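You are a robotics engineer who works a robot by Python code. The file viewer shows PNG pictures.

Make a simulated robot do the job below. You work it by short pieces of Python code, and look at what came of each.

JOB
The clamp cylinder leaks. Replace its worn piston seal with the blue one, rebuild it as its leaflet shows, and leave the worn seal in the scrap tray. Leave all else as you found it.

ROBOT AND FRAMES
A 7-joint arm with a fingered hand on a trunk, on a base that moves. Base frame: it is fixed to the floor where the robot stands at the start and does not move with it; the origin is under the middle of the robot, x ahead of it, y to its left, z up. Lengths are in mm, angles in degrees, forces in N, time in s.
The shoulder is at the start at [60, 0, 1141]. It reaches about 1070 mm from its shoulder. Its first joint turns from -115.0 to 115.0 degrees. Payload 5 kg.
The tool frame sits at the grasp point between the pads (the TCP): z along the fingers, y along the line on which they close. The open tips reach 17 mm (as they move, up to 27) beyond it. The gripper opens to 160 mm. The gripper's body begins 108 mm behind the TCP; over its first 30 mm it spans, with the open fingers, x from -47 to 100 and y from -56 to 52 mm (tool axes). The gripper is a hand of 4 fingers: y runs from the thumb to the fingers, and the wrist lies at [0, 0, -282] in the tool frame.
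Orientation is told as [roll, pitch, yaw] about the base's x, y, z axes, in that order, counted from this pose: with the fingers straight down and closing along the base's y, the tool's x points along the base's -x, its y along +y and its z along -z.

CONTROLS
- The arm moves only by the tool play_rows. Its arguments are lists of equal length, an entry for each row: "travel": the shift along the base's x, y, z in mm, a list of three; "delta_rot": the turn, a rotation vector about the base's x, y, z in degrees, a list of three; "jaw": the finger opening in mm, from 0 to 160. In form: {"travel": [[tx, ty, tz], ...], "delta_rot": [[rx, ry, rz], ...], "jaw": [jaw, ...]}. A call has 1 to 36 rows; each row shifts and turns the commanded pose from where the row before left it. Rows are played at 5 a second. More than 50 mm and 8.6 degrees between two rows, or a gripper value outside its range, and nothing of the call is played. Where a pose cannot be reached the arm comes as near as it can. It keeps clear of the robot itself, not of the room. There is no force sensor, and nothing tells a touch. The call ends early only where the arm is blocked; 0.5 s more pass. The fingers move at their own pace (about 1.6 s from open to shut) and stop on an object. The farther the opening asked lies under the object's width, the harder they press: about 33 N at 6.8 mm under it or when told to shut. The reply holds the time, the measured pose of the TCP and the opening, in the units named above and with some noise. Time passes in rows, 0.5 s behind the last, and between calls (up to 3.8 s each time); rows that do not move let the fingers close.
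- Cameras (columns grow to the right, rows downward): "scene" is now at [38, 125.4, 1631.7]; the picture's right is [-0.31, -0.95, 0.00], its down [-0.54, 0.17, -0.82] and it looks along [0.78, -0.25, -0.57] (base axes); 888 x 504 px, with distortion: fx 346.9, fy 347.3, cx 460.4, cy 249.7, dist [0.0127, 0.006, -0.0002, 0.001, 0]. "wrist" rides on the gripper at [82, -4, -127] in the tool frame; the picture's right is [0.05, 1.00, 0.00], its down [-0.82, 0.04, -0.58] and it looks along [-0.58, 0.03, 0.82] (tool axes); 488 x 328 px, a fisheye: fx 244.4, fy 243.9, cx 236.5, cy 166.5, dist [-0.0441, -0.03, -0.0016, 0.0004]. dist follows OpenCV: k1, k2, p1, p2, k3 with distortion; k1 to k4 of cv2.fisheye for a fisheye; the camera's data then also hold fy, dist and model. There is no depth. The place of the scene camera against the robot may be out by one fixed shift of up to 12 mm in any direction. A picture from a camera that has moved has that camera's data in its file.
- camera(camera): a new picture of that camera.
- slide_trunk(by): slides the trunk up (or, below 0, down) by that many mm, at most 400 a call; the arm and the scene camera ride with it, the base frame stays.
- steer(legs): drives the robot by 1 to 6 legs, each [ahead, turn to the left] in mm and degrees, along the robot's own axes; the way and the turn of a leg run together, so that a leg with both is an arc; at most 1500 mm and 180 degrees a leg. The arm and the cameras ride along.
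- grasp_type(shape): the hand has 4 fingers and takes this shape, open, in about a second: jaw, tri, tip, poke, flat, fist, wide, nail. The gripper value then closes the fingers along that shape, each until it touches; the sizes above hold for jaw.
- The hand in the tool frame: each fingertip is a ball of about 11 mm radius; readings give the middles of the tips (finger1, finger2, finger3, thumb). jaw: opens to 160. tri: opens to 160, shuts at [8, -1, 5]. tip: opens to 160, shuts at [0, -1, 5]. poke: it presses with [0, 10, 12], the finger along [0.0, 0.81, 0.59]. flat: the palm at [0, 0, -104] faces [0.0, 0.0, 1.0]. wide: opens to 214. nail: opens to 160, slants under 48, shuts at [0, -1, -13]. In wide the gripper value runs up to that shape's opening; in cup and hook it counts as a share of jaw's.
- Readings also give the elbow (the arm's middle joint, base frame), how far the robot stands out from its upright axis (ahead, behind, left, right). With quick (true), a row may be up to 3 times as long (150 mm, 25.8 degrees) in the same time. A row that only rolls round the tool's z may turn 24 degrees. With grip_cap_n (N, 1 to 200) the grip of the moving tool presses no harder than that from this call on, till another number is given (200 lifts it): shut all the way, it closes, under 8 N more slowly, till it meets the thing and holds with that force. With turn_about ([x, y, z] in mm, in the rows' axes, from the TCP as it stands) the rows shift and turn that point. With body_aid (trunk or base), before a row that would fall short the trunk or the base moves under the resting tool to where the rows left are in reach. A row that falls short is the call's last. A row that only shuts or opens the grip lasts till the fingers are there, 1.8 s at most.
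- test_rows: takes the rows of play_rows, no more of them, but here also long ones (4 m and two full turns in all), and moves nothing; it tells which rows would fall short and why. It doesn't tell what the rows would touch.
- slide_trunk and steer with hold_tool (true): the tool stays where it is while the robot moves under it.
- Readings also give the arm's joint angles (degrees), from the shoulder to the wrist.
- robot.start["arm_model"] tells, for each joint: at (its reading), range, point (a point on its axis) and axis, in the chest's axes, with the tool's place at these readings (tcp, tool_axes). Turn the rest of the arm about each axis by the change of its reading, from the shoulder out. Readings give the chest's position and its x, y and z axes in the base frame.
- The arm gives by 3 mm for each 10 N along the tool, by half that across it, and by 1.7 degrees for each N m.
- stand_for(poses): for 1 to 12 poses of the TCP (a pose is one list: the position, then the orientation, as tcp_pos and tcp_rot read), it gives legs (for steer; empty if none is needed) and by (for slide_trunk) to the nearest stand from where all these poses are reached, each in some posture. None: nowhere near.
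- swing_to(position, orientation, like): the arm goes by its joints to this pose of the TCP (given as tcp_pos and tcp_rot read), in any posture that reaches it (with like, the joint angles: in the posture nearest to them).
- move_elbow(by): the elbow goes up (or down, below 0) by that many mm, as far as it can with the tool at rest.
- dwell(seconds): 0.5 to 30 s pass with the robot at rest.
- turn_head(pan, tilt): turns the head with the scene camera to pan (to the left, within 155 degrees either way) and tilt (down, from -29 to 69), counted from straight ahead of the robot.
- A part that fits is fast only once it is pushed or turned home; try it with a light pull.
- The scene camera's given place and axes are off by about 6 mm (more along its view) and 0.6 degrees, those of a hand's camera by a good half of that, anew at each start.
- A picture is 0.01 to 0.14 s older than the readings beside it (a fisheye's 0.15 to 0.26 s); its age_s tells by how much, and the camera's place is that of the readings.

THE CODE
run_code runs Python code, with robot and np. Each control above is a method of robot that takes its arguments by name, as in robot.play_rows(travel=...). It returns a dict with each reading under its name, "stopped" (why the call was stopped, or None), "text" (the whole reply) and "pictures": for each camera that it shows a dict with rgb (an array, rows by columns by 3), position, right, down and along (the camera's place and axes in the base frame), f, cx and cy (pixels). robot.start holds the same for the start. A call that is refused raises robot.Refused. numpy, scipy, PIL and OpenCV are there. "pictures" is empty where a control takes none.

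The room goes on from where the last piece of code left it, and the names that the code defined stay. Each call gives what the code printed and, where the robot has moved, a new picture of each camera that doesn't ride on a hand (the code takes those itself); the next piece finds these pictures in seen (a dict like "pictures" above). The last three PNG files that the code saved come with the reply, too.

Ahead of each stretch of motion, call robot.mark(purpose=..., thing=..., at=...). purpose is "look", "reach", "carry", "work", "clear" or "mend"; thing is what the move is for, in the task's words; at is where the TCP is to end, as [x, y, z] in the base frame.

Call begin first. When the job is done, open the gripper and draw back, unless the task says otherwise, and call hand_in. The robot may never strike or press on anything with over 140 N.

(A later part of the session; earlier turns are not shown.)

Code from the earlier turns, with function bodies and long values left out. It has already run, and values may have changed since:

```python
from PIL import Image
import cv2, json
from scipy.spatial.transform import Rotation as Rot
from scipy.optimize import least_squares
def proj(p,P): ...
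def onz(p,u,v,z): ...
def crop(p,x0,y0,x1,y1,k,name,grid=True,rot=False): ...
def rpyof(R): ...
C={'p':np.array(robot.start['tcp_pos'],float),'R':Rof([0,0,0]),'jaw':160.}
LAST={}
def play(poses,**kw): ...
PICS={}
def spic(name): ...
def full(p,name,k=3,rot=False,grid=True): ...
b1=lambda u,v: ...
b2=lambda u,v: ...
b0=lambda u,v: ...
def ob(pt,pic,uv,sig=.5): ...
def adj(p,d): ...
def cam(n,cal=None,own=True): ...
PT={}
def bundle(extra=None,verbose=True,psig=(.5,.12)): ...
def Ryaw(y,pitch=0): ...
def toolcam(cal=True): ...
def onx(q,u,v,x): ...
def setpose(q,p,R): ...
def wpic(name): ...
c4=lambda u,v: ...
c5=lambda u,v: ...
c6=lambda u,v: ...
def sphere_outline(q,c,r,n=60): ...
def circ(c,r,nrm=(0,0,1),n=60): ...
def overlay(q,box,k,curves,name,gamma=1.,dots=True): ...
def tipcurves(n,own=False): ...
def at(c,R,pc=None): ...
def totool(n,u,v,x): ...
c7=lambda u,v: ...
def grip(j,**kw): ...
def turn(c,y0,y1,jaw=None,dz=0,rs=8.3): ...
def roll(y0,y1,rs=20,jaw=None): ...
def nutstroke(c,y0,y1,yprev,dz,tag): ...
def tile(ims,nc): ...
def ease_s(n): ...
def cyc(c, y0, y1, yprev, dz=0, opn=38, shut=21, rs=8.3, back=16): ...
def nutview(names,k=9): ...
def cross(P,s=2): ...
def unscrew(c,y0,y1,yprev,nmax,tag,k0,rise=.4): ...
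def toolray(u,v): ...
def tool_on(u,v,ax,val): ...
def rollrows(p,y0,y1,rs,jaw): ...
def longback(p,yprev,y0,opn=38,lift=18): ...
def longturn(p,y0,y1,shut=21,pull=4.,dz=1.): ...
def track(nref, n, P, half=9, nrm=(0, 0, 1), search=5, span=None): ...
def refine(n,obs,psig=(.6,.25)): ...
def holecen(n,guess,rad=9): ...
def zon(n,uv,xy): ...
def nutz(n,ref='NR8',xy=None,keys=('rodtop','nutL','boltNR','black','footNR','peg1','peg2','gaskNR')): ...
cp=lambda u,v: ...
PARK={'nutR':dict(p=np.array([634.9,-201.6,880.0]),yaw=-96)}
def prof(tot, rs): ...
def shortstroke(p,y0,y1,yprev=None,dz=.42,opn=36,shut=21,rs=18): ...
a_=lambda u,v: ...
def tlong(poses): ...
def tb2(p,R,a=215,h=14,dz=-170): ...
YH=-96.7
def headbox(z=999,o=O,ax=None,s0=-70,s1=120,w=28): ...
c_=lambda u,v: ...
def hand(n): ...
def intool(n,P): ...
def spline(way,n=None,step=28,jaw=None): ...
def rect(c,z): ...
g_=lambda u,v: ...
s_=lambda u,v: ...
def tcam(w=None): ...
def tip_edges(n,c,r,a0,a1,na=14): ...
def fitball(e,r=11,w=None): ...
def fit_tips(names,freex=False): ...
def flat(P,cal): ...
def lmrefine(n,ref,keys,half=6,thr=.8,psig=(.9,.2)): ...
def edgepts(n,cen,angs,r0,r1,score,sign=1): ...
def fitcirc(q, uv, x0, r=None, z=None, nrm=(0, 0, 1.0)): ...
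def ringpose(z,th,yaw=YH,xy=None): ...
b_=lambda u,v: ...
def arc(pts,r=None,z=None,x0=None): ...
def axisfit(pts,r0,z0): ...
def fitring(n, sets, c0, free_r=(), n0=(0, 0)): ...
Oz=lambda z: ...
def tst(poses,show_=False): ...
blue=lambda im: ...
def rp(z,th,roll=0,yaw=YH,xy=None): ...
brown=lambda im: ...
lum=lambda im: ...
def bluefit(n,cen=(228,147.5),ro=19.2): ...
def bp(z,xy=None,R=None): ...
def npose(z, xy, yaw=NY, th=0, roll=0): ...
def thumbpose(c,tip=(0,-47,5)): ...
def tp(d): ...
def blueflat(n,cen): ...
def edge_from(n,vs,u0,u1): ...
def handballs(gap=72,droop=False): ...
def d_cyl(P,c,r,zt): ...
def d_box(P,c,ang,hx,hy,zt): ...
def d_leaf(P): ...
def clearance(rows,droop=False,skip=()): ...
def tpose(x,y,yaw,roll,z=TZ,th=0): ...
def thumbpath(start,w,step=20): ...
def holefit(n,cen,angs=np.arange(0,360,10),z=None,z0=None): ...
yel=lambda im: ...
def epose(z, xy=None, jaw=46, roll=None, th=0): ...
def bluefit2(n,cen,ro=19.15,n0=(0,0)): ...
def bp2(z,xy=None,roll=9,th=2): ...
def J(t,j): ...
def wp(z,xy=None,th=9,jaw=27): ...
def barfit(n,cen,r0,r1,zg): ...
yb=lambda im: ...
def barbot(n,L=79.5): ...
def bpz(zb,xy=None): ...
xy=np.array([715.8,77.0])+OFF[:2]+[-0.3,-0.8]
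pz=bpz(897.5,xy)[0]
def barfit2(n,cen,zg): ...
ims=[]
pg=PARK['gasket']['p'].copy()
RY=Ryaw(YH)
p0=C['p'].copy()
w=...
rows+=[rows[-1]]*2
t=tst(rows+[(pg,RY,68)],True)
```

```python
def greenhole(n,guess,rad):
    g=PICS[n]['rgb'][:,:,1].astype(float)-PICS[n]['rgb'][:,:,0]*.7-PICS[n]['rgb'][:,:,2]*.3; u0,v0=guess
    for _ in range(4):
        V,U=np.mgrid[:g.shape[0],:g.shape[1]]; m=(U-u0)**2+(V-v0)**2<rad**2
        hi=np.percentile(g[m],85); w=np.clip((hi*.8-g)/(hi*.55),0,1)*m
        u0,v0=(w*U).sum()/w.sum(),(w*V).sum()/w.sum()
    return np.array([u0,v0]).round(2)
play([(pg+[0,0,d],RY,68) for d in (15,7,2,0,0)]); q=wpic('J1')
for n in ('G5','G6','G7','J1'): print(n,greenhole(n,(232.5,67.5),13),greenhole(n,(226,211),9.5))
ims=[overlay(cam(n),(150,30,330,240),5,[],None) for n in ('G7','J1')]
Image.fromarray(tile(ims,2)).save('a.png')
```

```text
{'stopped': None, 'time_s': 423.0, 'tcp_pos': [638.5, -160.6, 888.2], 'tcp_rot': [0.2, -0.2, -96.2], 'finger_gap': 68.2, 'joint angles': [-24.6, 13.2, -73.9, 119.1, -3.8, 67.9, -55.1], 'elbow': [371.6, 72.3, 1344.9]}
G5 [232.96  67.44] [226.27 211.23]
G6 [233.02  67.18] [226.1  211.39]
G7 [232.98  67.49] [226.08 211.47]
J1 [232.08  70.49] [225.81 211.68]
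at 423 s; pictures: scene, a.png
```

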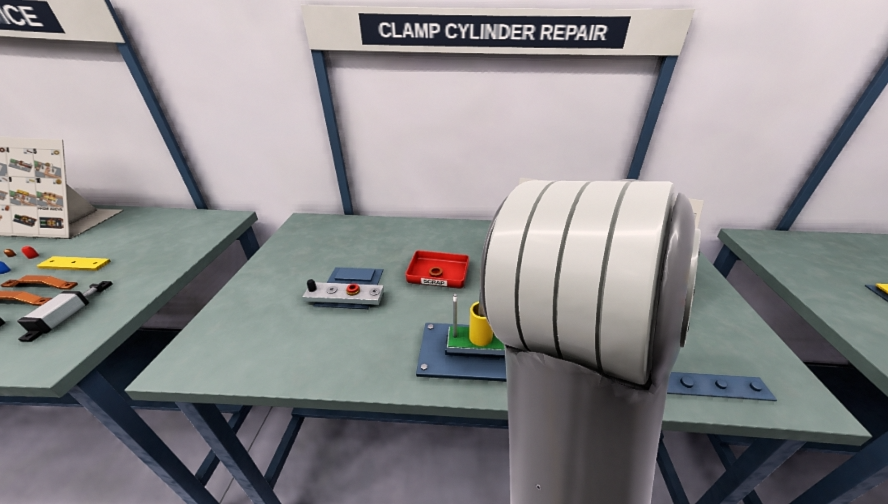

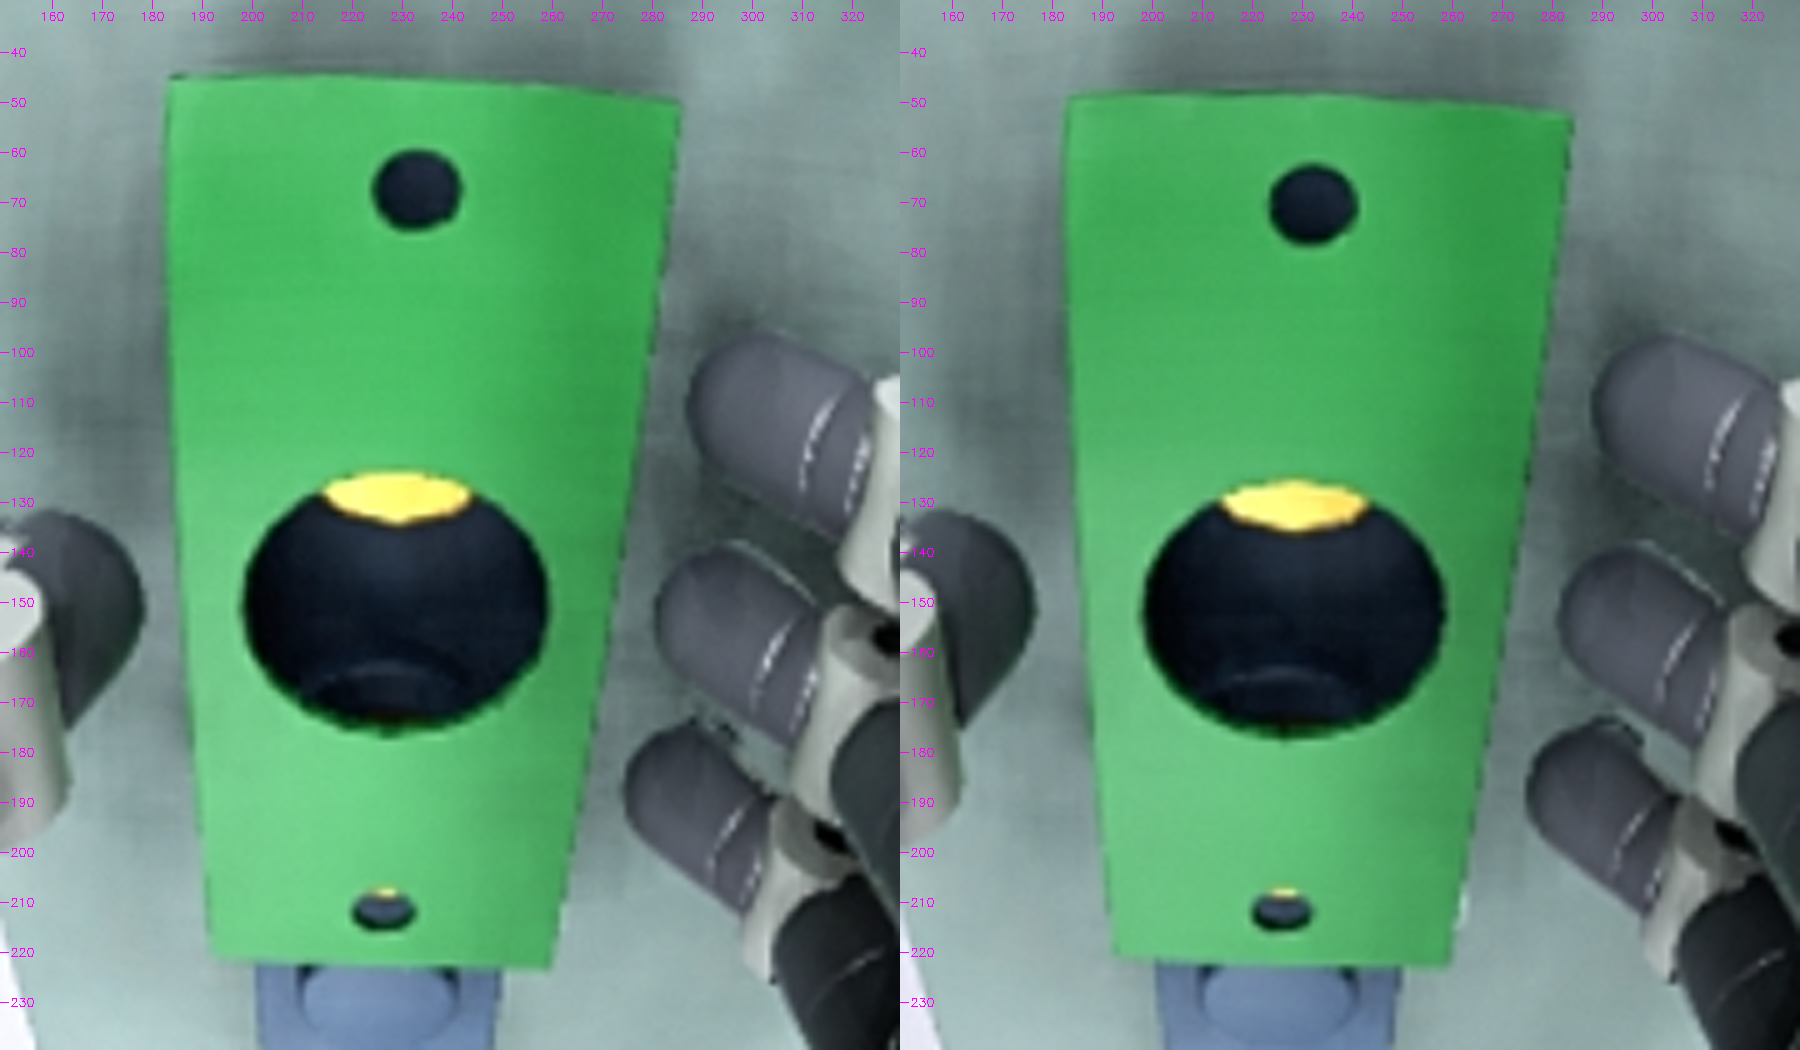

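```python
def gaskpose(n,ref='G5',zref=5.8):
    # shift of the gasket in the tool frame against the reference picture, from its two tie holes
    a=[greenhole(ref,(232.5,67.5),13),greenhole(ref,(226,211),9.5)]; b=[greenhole(n,(232.5,68),13),greenhole(n,(226,211),9.5)]
    P=np.array([tool_on(*u,2,zref) for u in a]); q=cam(n); p,R=hand(n)
    def res(v):
        Q=P@Rot.from_euler('z',v[3],degrees=True).as_matrix().T+v[:3]; return (proj(q,p+Q@R.T)-np.array(b)).ravel()
    s=least_squares(res,np.zeros(4)); print(n,'shift in tool',s.x.round(2),P.round(1).tolist()); return s.x
q=wpic('J1b'); gaskpose('J1'); d=gaskpose('J1b')
pg2=pg+RY@np.array([d[0],d[1]*.5,d[2]]); print(pg2)
assert np.linalg.norm(pg2-pg)<4
play([(pg2,RY,68),(pg2,RY,68)]); q=wpic('J2'); gaskpose('J2')
play([(pg2,RY,44)]*3,grip_cap_n=10); q=wpic('J3'); gaskpose('J3'); print(q['tips'])
robot.mark(purpose='carry',thing='upper green gasket',at=[717.5,76.6,987.2])
play([(pg2+[0,0,z],RY,44) for z in (3,9,18,24)]); q=wpic('J4'); gaskpose('J4')
ims=[overlay(cam(n),(150,30,330,240),5,[],None) for n in ('G5','J4')]
Image.fromarray(tile(ims,2)).save('a.png')
```

```text
J1 shift in tool [-2.19 -0.38  1.58 -0.02] [[55.0, 0.2, 5.8], [-56.1, -0.3, 5.8]]
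J1b shift in tool [-2.2  -0.37  1.61 -0.02] [[55.0, 0.2, 5.8], [-56.1, -0.3, 5.8]]
[ 640.23240494 -164.00478484  884.98660998]
{'stopped': None, 'time_s': 423.5, 'tcp_pos': [640.0, -162.4, 885.6], 'tcp_rot': [0.2, -0.2, -96.3], 'finger_gap': 68.2, 'joint angles': [-23.7, 13.6, -73.4, 119.2, -3.1, 67.6, -55.8], 'elbow': [375.9, 72.0, 1343.1]}
J2 shift in tool [-1.44 -0.1   0.95 -0.06] [[55.0, 0.2, 5.8], [-56.1, -0.3, 5.8]]
{'stopped': None, 'time_s': 424.7, 'tcp_pos': [639.9, -162.3, 885.6], 'tcp_rot': [0.2, -0.2, -96.2], 'finger_gap': 52.4, 'joint angles': [-23.7, 13.6, -73.4, 119.2, -3.2, 67.6, -55.7], 'elbow': [373.3, 72.8, 1345.4]}
J3 shift in tool [-0.11  0.22 -0.87 -0.2 ] [[55.0, 0.2, 5.8], [-56.1, -0.3, 5.8]]
[[29.0, 37.0, 6.2], [-0.3, 37.7, 5.7], [-30.3, 36.5, 6.0], [-0.8, -37.7, 4.3]]
{'stopped': None, 'time_s': 425.9, 'tcp_pos': [638.2, -164.6, 909.0], 'tcp_rot': [0.3, -0.2, -96.3], 'finger_gap': 52.4, 'joint angles': [-27.1, 10.4, -75.9, 117.3, -8.1, 71.0, -53.6], 'elbow': [357.3, 65.6, 1350.4]}
J4 shift in tool [-0.16  0.08 -0.89 -0.19] [[55.0, 0.2, 5.8], [-56.1, -0.3, 5.8]]
at 426 s; pictures: scene, a.png
```

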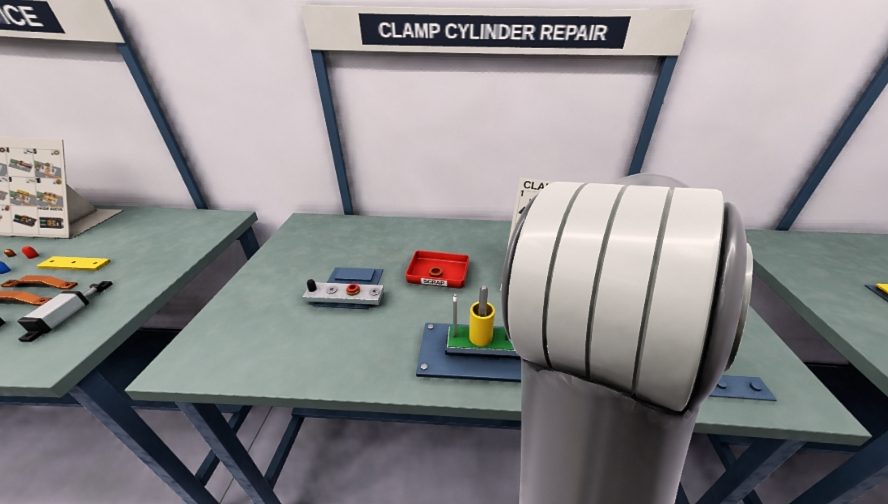

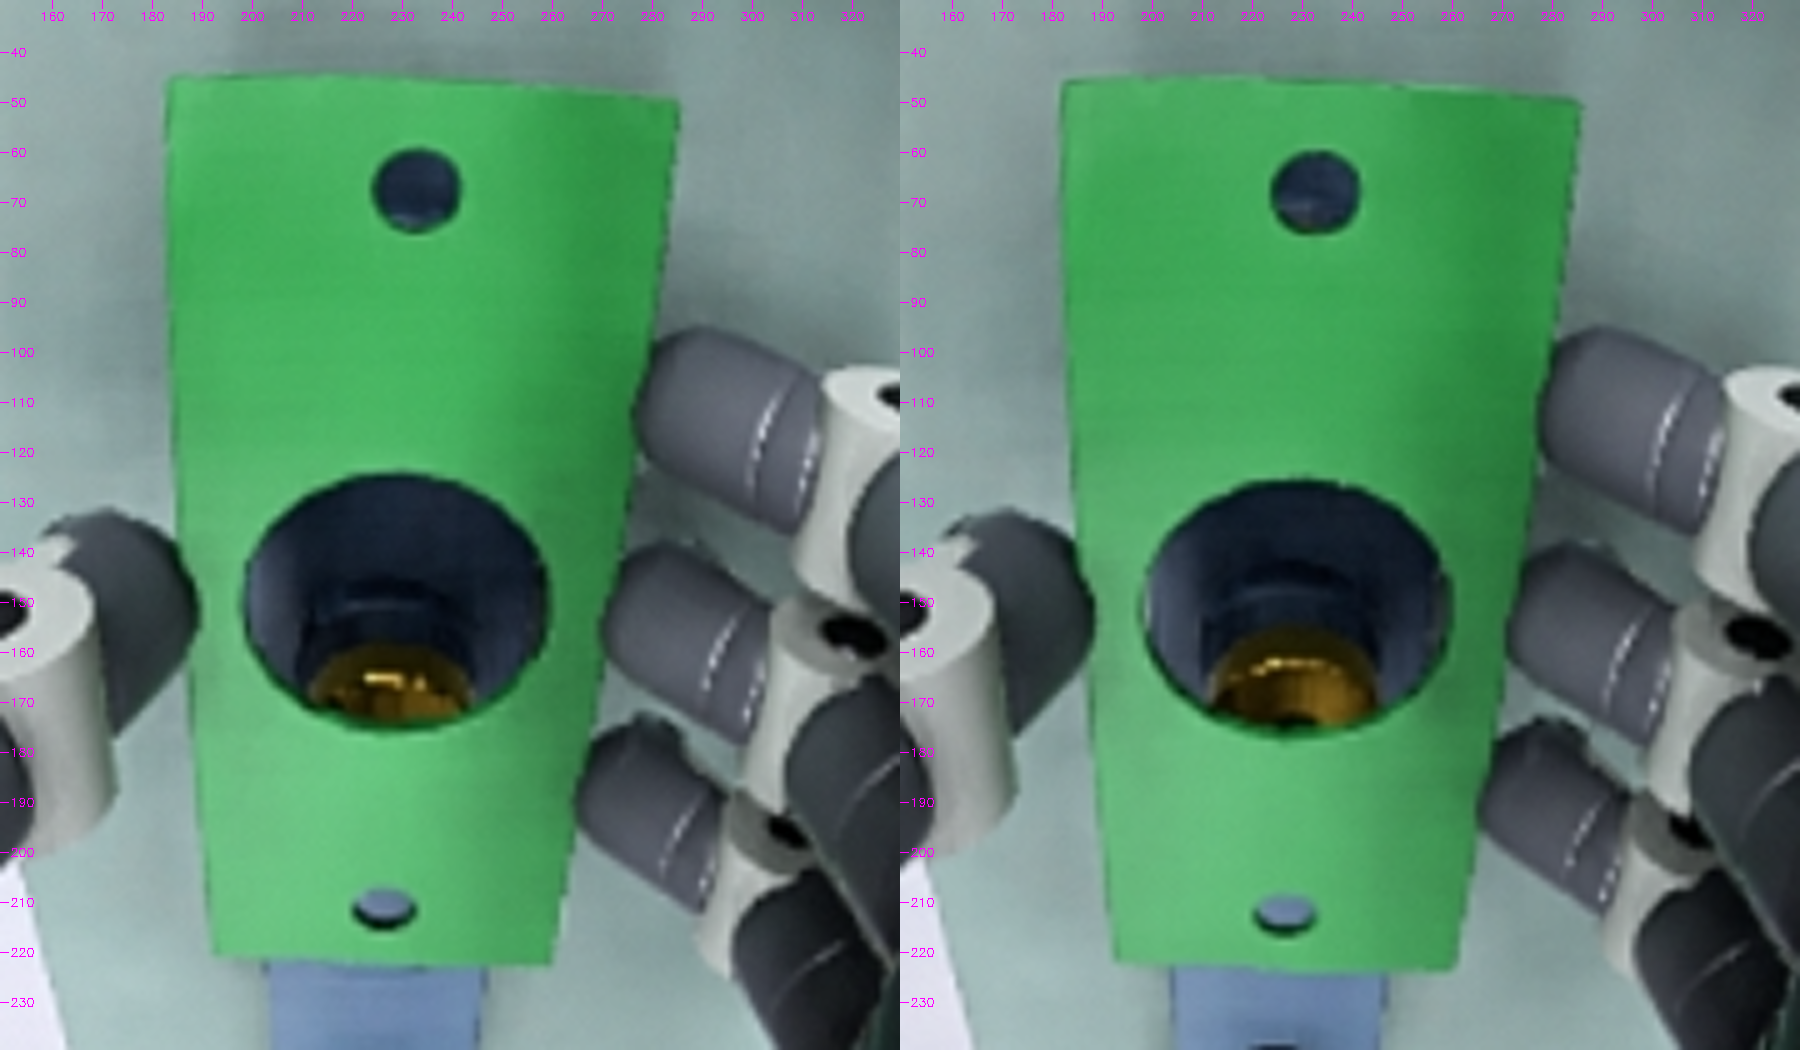

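```python
wpic('J5'); spic('SJ5')
ims=[]
for n in ['G1','G2','G3','G4','J4','J5']:
    im=cv2.resize(PICS[n]['rgb'],None,fx=1.3,fy=1.3,interpolation=cv2.INTER_CUBIC); im=np.ascontiguousarray(im)
    cv2.putText(im,n+' '+str(PICS[n]['cmd'][0].round(1)),(10,25),0,.7,(255,0,0),2); ims.append(im)
Image.fromarray(tile(ims,3)).save('a.png')
full(PICS['SJ5'],'b.png',2)
print(LAST['r']['text'])
```

```text
time_s: 425.9
tcp_pos: [638.2, -164.6, 909.0]
tcp_rot: [0.3, -0.2, -96.3]
finger_gap: 52.4
shape: jaw
fingertips: [[29.0, 37.0, 6.2], [0.3, 36.0, 6.3], [-30.3, 36.5, 6.0], [-0.8, -37.7, 4.3]]
joint angles: [-27.1, 10.4, -75.9, 117.3, -8.1, 71.0, -53.6]
elbow: [357.3, 65.6, 1350.4]
joints allow a turn about the tool's z of: [330.0, -120.0]
trunk travel left (down, up): [-580.0, 410.0]
robot x, y, heading: [214.4, 24.1, 14.2]
stands out: [457.0, 302.0, 345.0, 357.0]
chest position: [212.6, 25.8, 970.2]
chest axes: [[0.9698, 0.2437, 0.0001], [-0.2437, 0.9698, 0.0], [-0.0001, 0.0, 1.0]]
head pan, tilt: [-17.8, 34.8]
at 426 s; pictures: a.png, b.png
```

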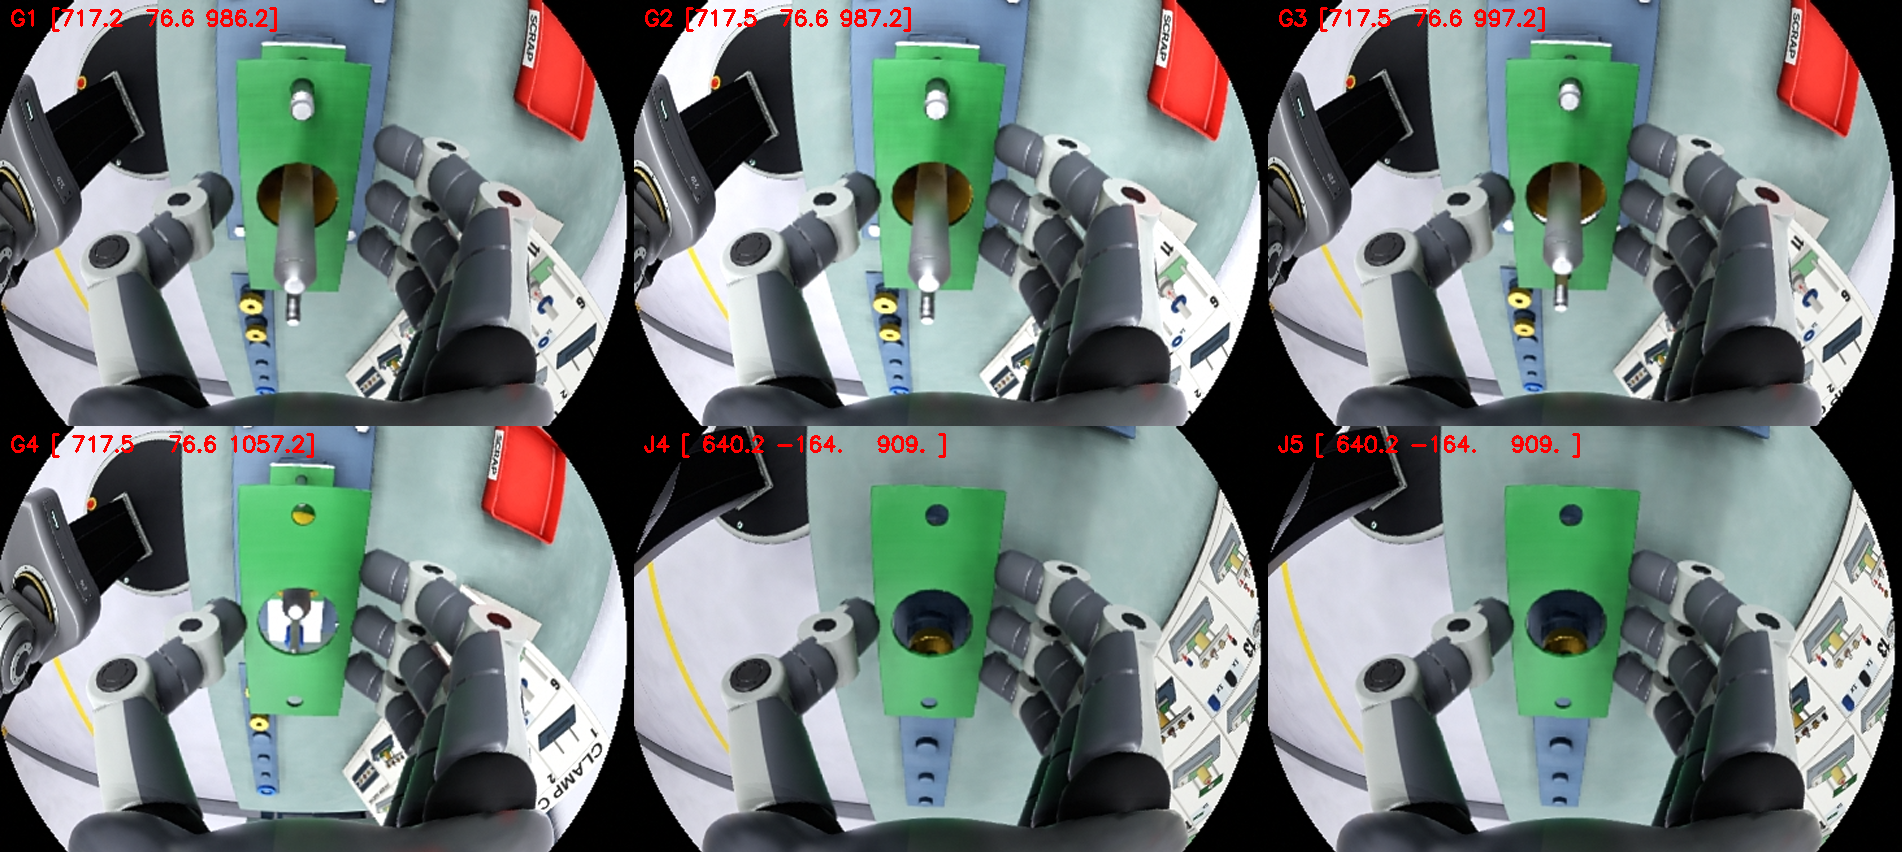

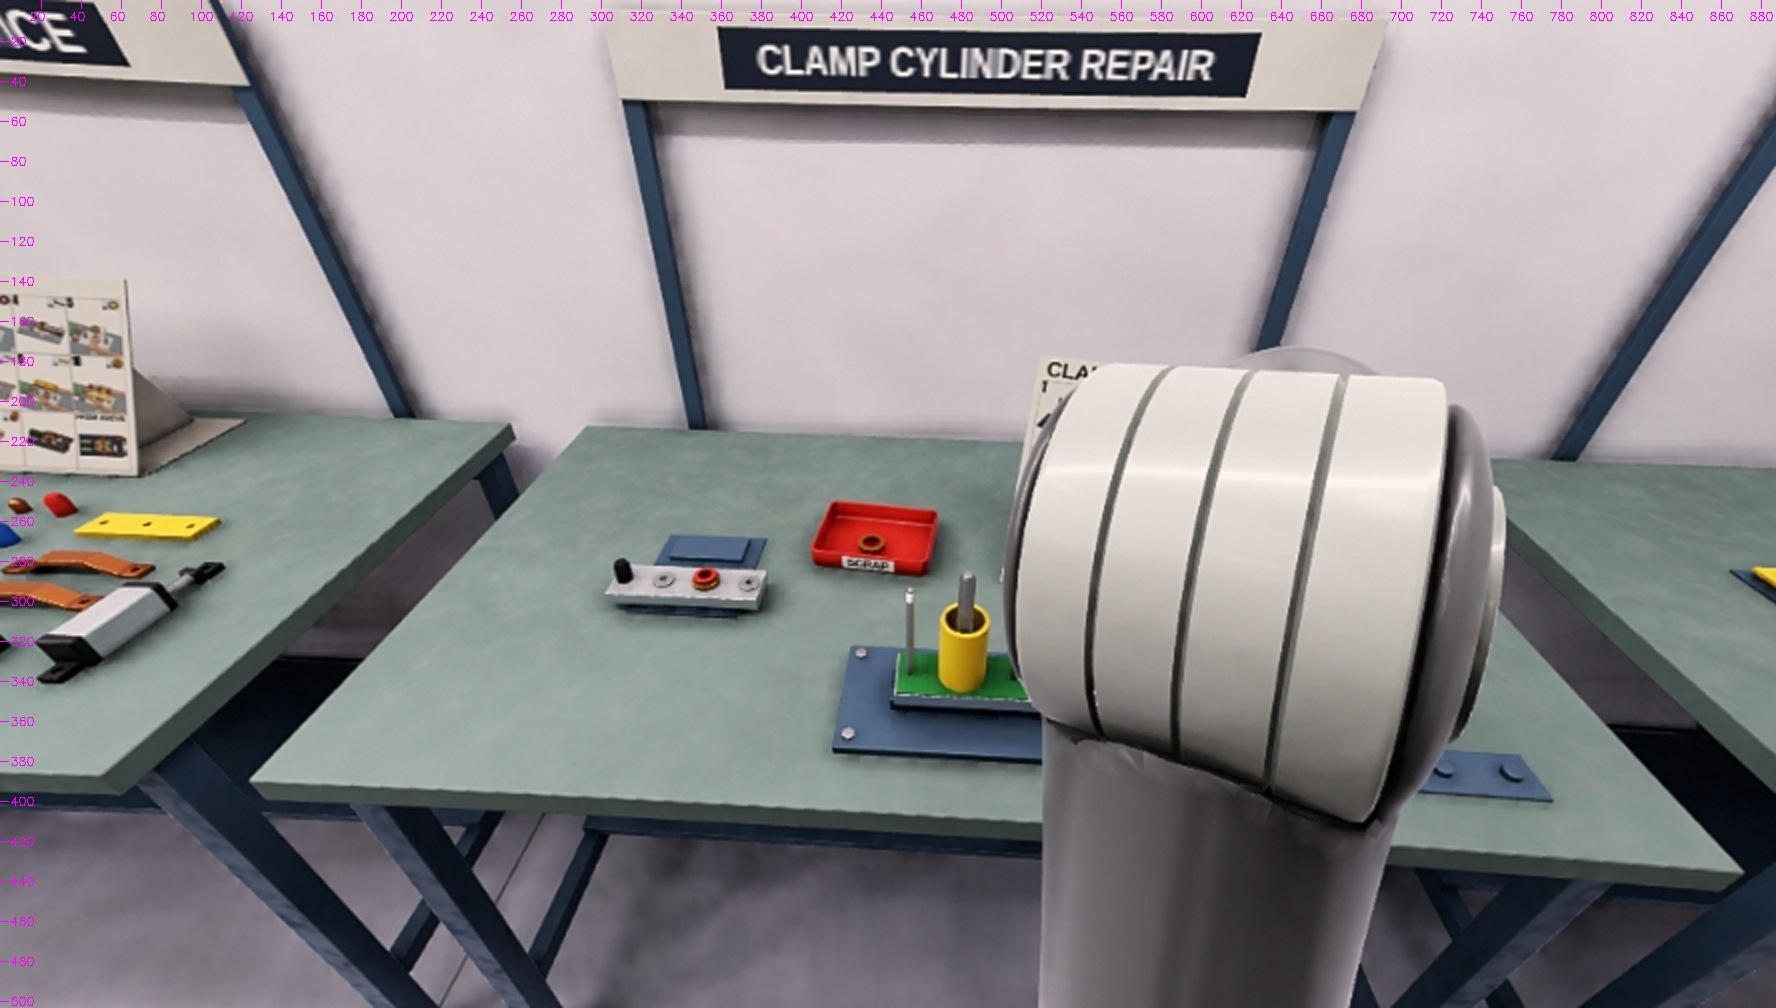

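```python
robot.mark(purpose='carry',thing='upper green gasket',at=[717.5,76.6,986.3])
way=[((645,-156,975),RY,44),((668,-95,1048),RY,44),((703,25,1064),RY,44),((717.5,76.6,1057.2),RY,44)]
ps=spline(way,step=30); ps+=[ps[-1]]*2
print(len(ps),tst(ps))
r=play(ps)
wpic('J6'); spic('SJ6')
gaskpose('J6')
ims=[]
for n in ['G4','J6']:
    im=overlay(cam(n),(160,10,310,260),5,[],None,1.); ims.append(im)
Image.fromarray(tile(ims,2)).save('a.png')
```

```text
17 every row is in reach
{'stopped': None, 'time_s': 429.4, 'tcp_pos': [717.0, 77.4, 1058.8], 'tcp_rot': [0.2, -0.2, -96.3], 'finger_gap': 52.4, 'joint angles': [-42.7, 2.8, -53.9, 96.7, -27.9, 98.0, -21.0], 'elbow': [322.0, 58.6, 1354.8]}
J6 shift in tool [-0.45  0.06 -0.5  -0.01] [[55.0, 0.2, 5.8], [-56.1, -0.3, 5.8]]
at 429 s; pictures: scene, a.png
```

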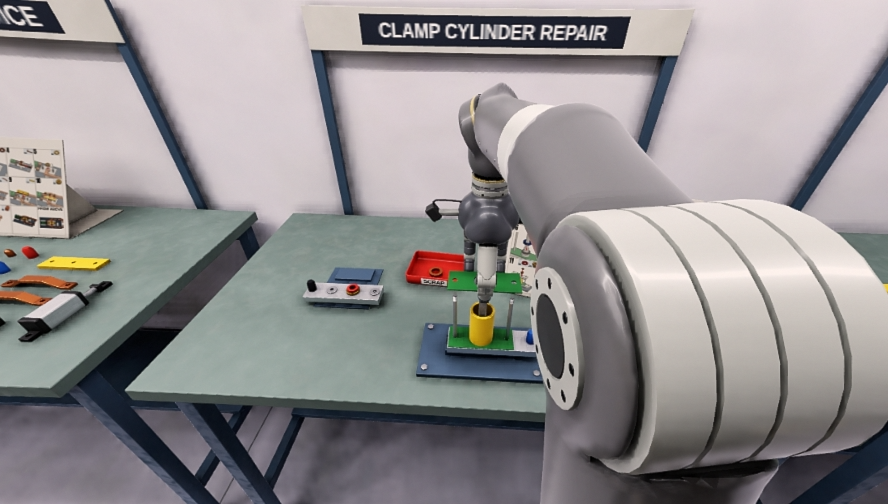

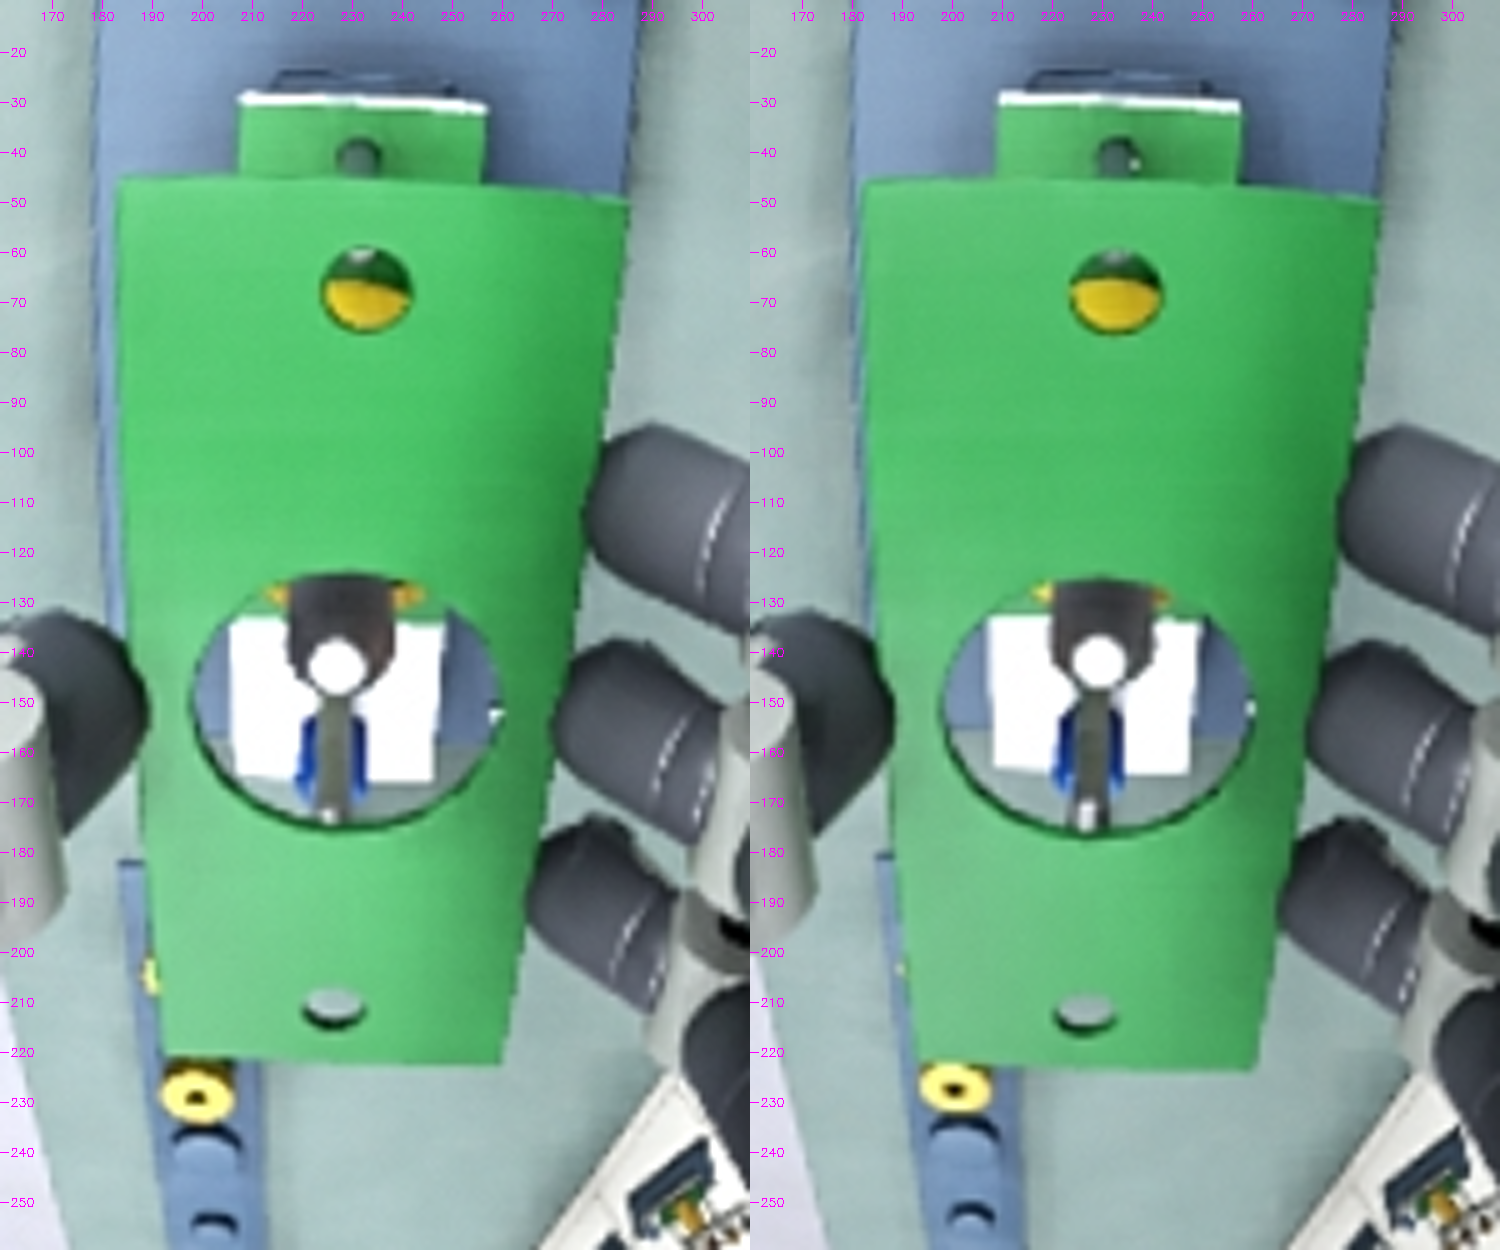

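```python
for n in ['G4','J6']:
    lmrefine(n,'B1',['gaskNL','gaskFL','footNL','footFL','boltNR','boltFR','boltNL','boltFL'],thr=.75)
    for k in ['tieL','tieR','rodtop']: print('  ',k,intool(n,PT[k]).round(2))
for n in ['G1','G2','G3']:
    print(n,hand(n)[0].round(2),rpyof(hand(n)[1]).round(2),[intool(n,PT[k]).round(2).tolist() for k in ['tieL','tieR']])
ims=[]
for n in ['G4','J6']:
    im=overlay(cam(n),(160,10,310,260),5,[circ(PT['tieL'],2.75),circ(PT['tieR'],2.75),circ(PT['rodtop'],4),np.array([PT[k] for k in ['gaskNL','gaskFL','footNL','footFL','boltNR']])],None,1.); ims.append(im)
Image.fromarray(tile(ims,2)).save('a.png')
```

```text
G4 ['gaskNL', 'gaskFL', 'footNL', 'footFL'] res [ 0.2 -0.  -0.2 -0.1  0.2 -0.  -0.2 -0.1] hand [ 717.85   76.41 1056.99] [  0.18   0.17 -95.99] cmd [ 717.5   76.6 1057.2]
   tieL [55.25 -1.99 41.01]
   tieR [-54.5   -2.23  40.69]
   rodtop [ 0.58 -2.52 18.27]
J6 ['gaskNL', 'gaskFL', 'footNL', 'footFL'] res [-0. -0. -0.  0. -0. -0. -0.  0.] hand [ 716.39   77.44 1058.81] [  0.11  -0.2  -96.32] cmd [ 717.5   76.6 1057.2]
   tieL [54.64 -0.7  42.48]
   tieR [-55.1   -0.3   42.87]
   rodtop [-0.17 -0.94 20.1 ]
G1 [716.8  76.1 986.1] [  0.1   0.  -96. ] [[55.79, -0.81, -30.03], [-53.96, -1.02, -30.03]]
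G2 [715.3  76.6 986.9] [  0.1   0.  -96. ] [[55.45, 0.73, -29.23], [-54.3, 0.52, -29.23]]
G3 [716.3  75.5 997.1] [  0.1   0.  -96. ] [[56.44, -0.39, -19.03], [-53.31, -0.6, -19.03]]
at 429 s; pictures: a.png
```

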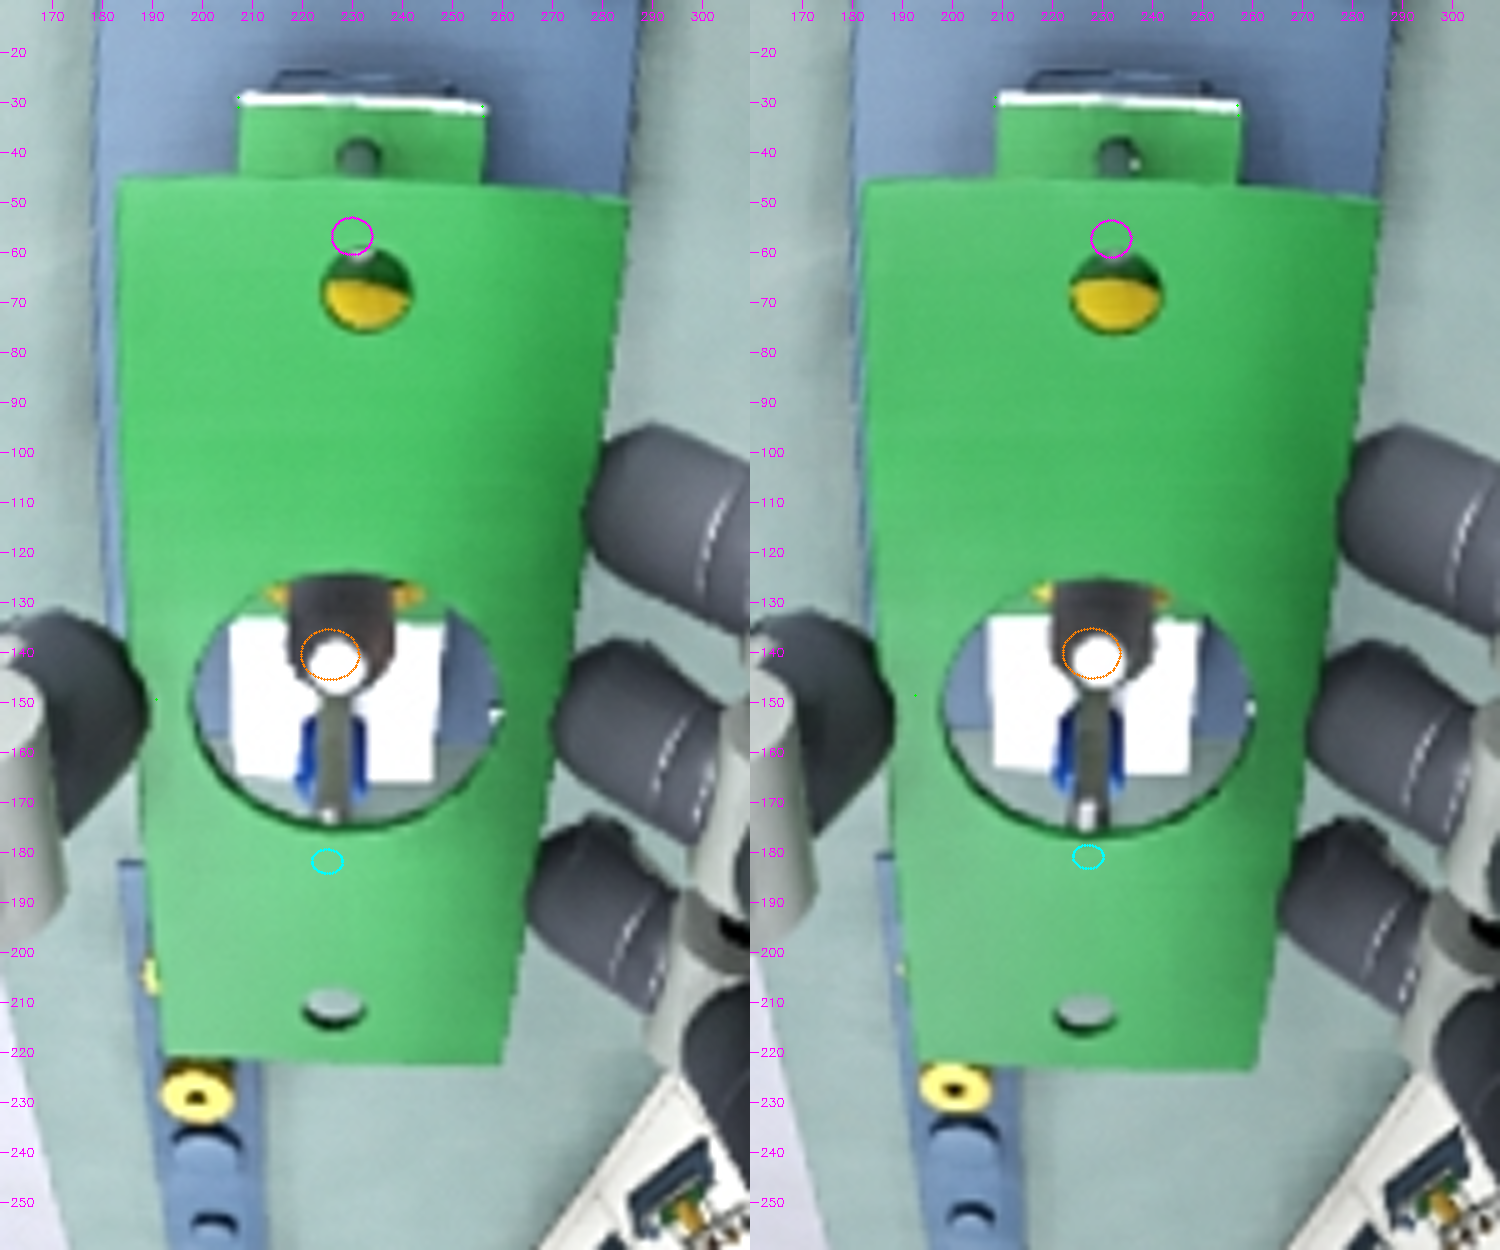

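```python
ps=spline([((717.1,76.9,1025.5),RY,44)],step=12); ps+=[ps[-1]]*2
r=play(ps)
wpic('J7'); gaskpose('J7')
lmrefine('J7','G3',['tieL','rodtop','boltNR','gaskNL','gaskFL','footNL','footFL'],thr=.75)
ims=[]
for n in ['J7']:
    im=overlay(cam(n),(160,10,310,260),5,[circ(PT['tieL'],2.75),circ(PT['tieR'],2.75),circ(PT['rodtop'],4)],None,1.); ims.append(im)
    im=overlay(cam(n),(160,10,310,260),5,[],None,.7); ims.append(im)
Image.fromarray(tile(ims,2)).save('a.png')
```

```text
{'stopped': None, 'time_s': 431.1, 'tcp_pos': [717.5, 77.4, 1025.7], 'tcp_rot': [0.2, -0.2, -96.2], 'finger_gap': 52.4, 'joint angles': [-42.1, 3.5, -53.5, 100.7, -24.8, 92.2, -19.1], 'elbow': [324.8, 60.9, 1352.3]}
J7 shift in tool [-0.02 -0.05 -0.87 -0.14] [[55.0, 0.2, 5.8], [-56.1, -0.3, 5.8]]
J7 ['tieL', 'rodtop', 'gaskNL', 'gaskFL', 'footNL', 'footFL'] res [ 0.5 -0.  -0.5  0.3 -0.3 -0.   0.1 -0.1 -0.   0.   0.1 -0.1] hand [ 716.01   76.5  1029.11] [ 8.000e-02 -1.900e-01 -9.641e+01] cmd [ 717.1   76.9 1025.5]
at 431 s; pictures: scene, a.png
```

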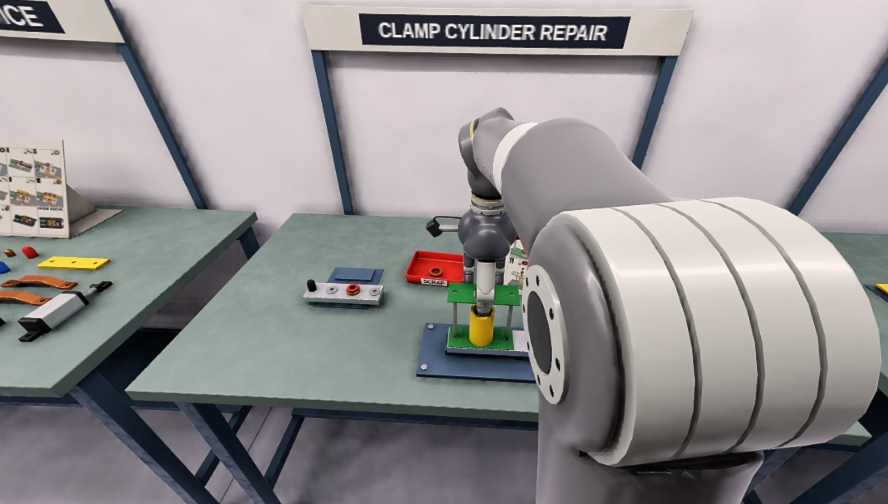

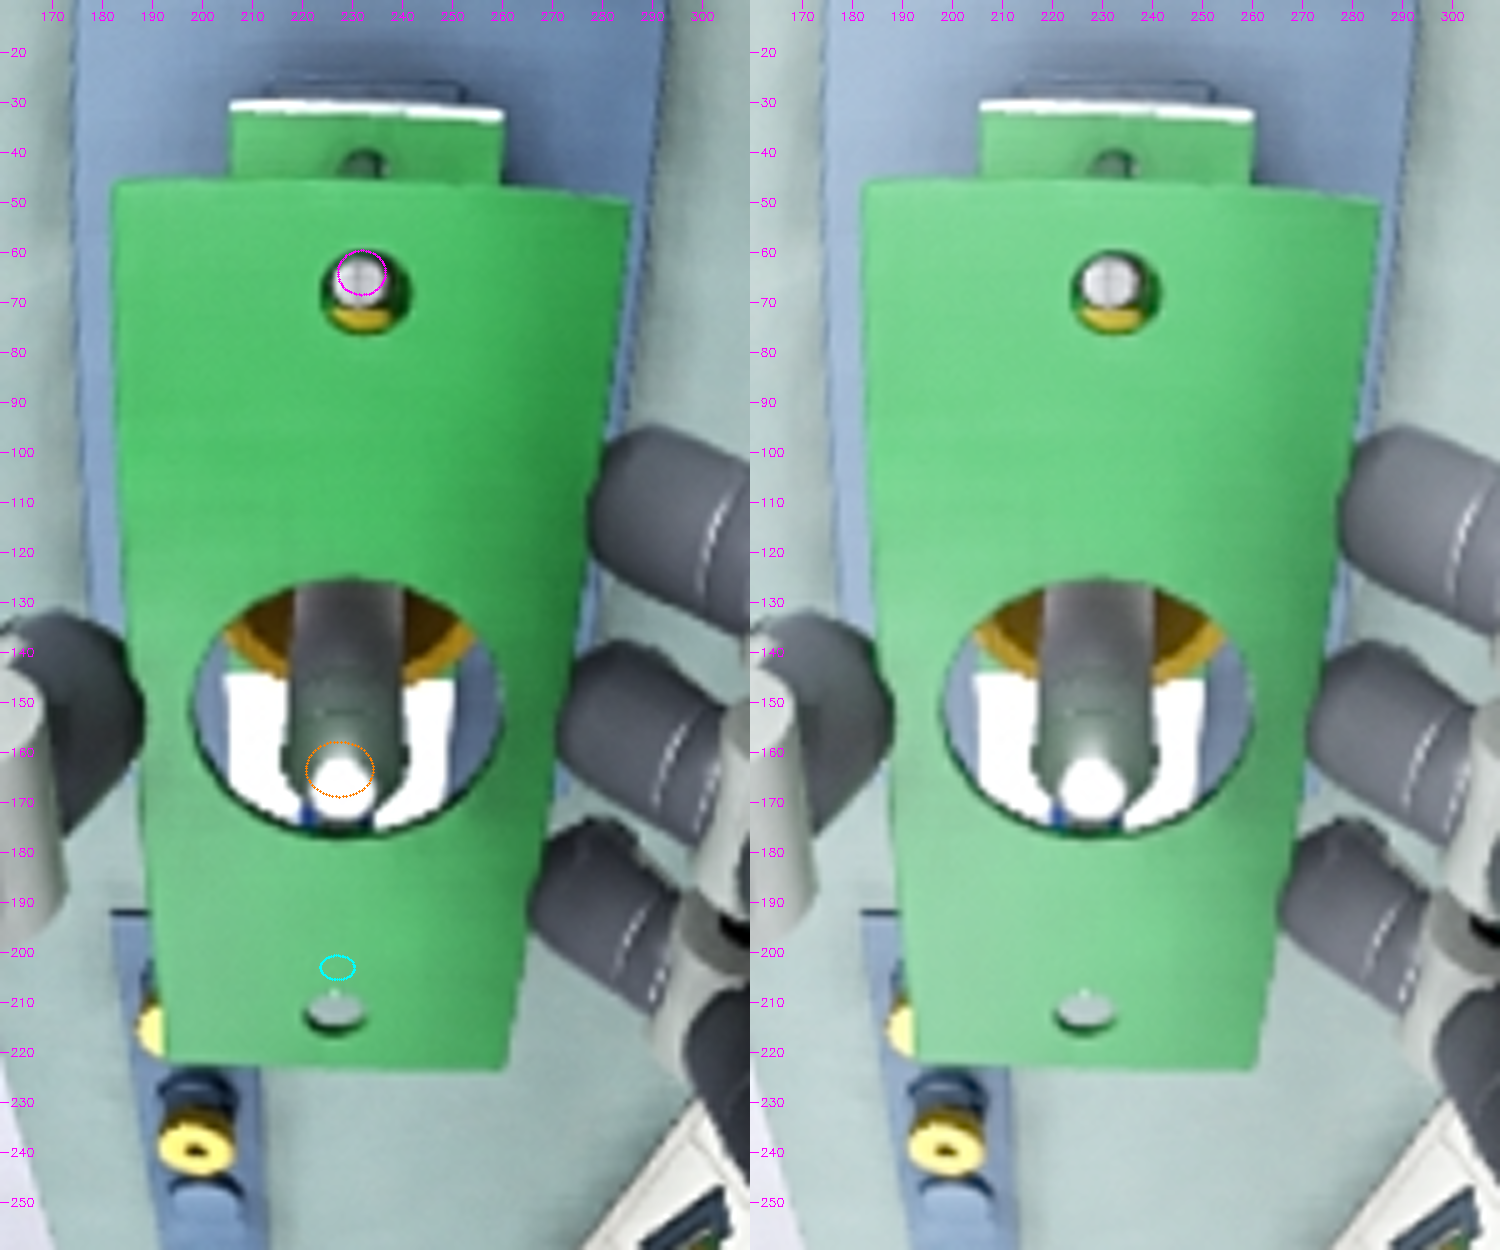

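```python
ps=spline([((717.1,76.9,1012),RY,44)],step=5)[:-1]
Csave=dict(C); C['p']=ps[-1][0]
ps2=spline([((717.1,76.8,986.2),RY,44)],step=8); C.update(Csave)
z=np.r_[1024,1021.5,1018.5,1015,1011,1006,1000.5,995.5,991.5,988.6,986.9,986.2,986.2,986.2]
ps=[(np.array([717.1,76.85,zz]),RY,44) for zz in z]
r=play(ps)
wpic('J8'); spic('SJ8')
ims=[]
for n in ['G2','J8']:
    im=overlay(cam(n),(160,10,310,260),5,[],None,1.); ims.append(im)
Image.fromarray(tile(ims,2)).save('a.png')
crop(PICS['SJ8'],430,250,550,370,8,'b.png')
```

```text
{'stopped': None, 'time_s': 434.0, 'tcp_pos': [715.1, 76.4, 985.3], 'tcp_rot': [0.2, -0.2, -96.2], 'finger_gap': 52.4, 'joint angles': [-41.0, 5.0, -53.1, 105.5, -20.5, 84.7, -17.5], 'elbow': [329.2, 69.1, 1356.9]}
at 434 s; pictures: scene, a.png, b.png
```

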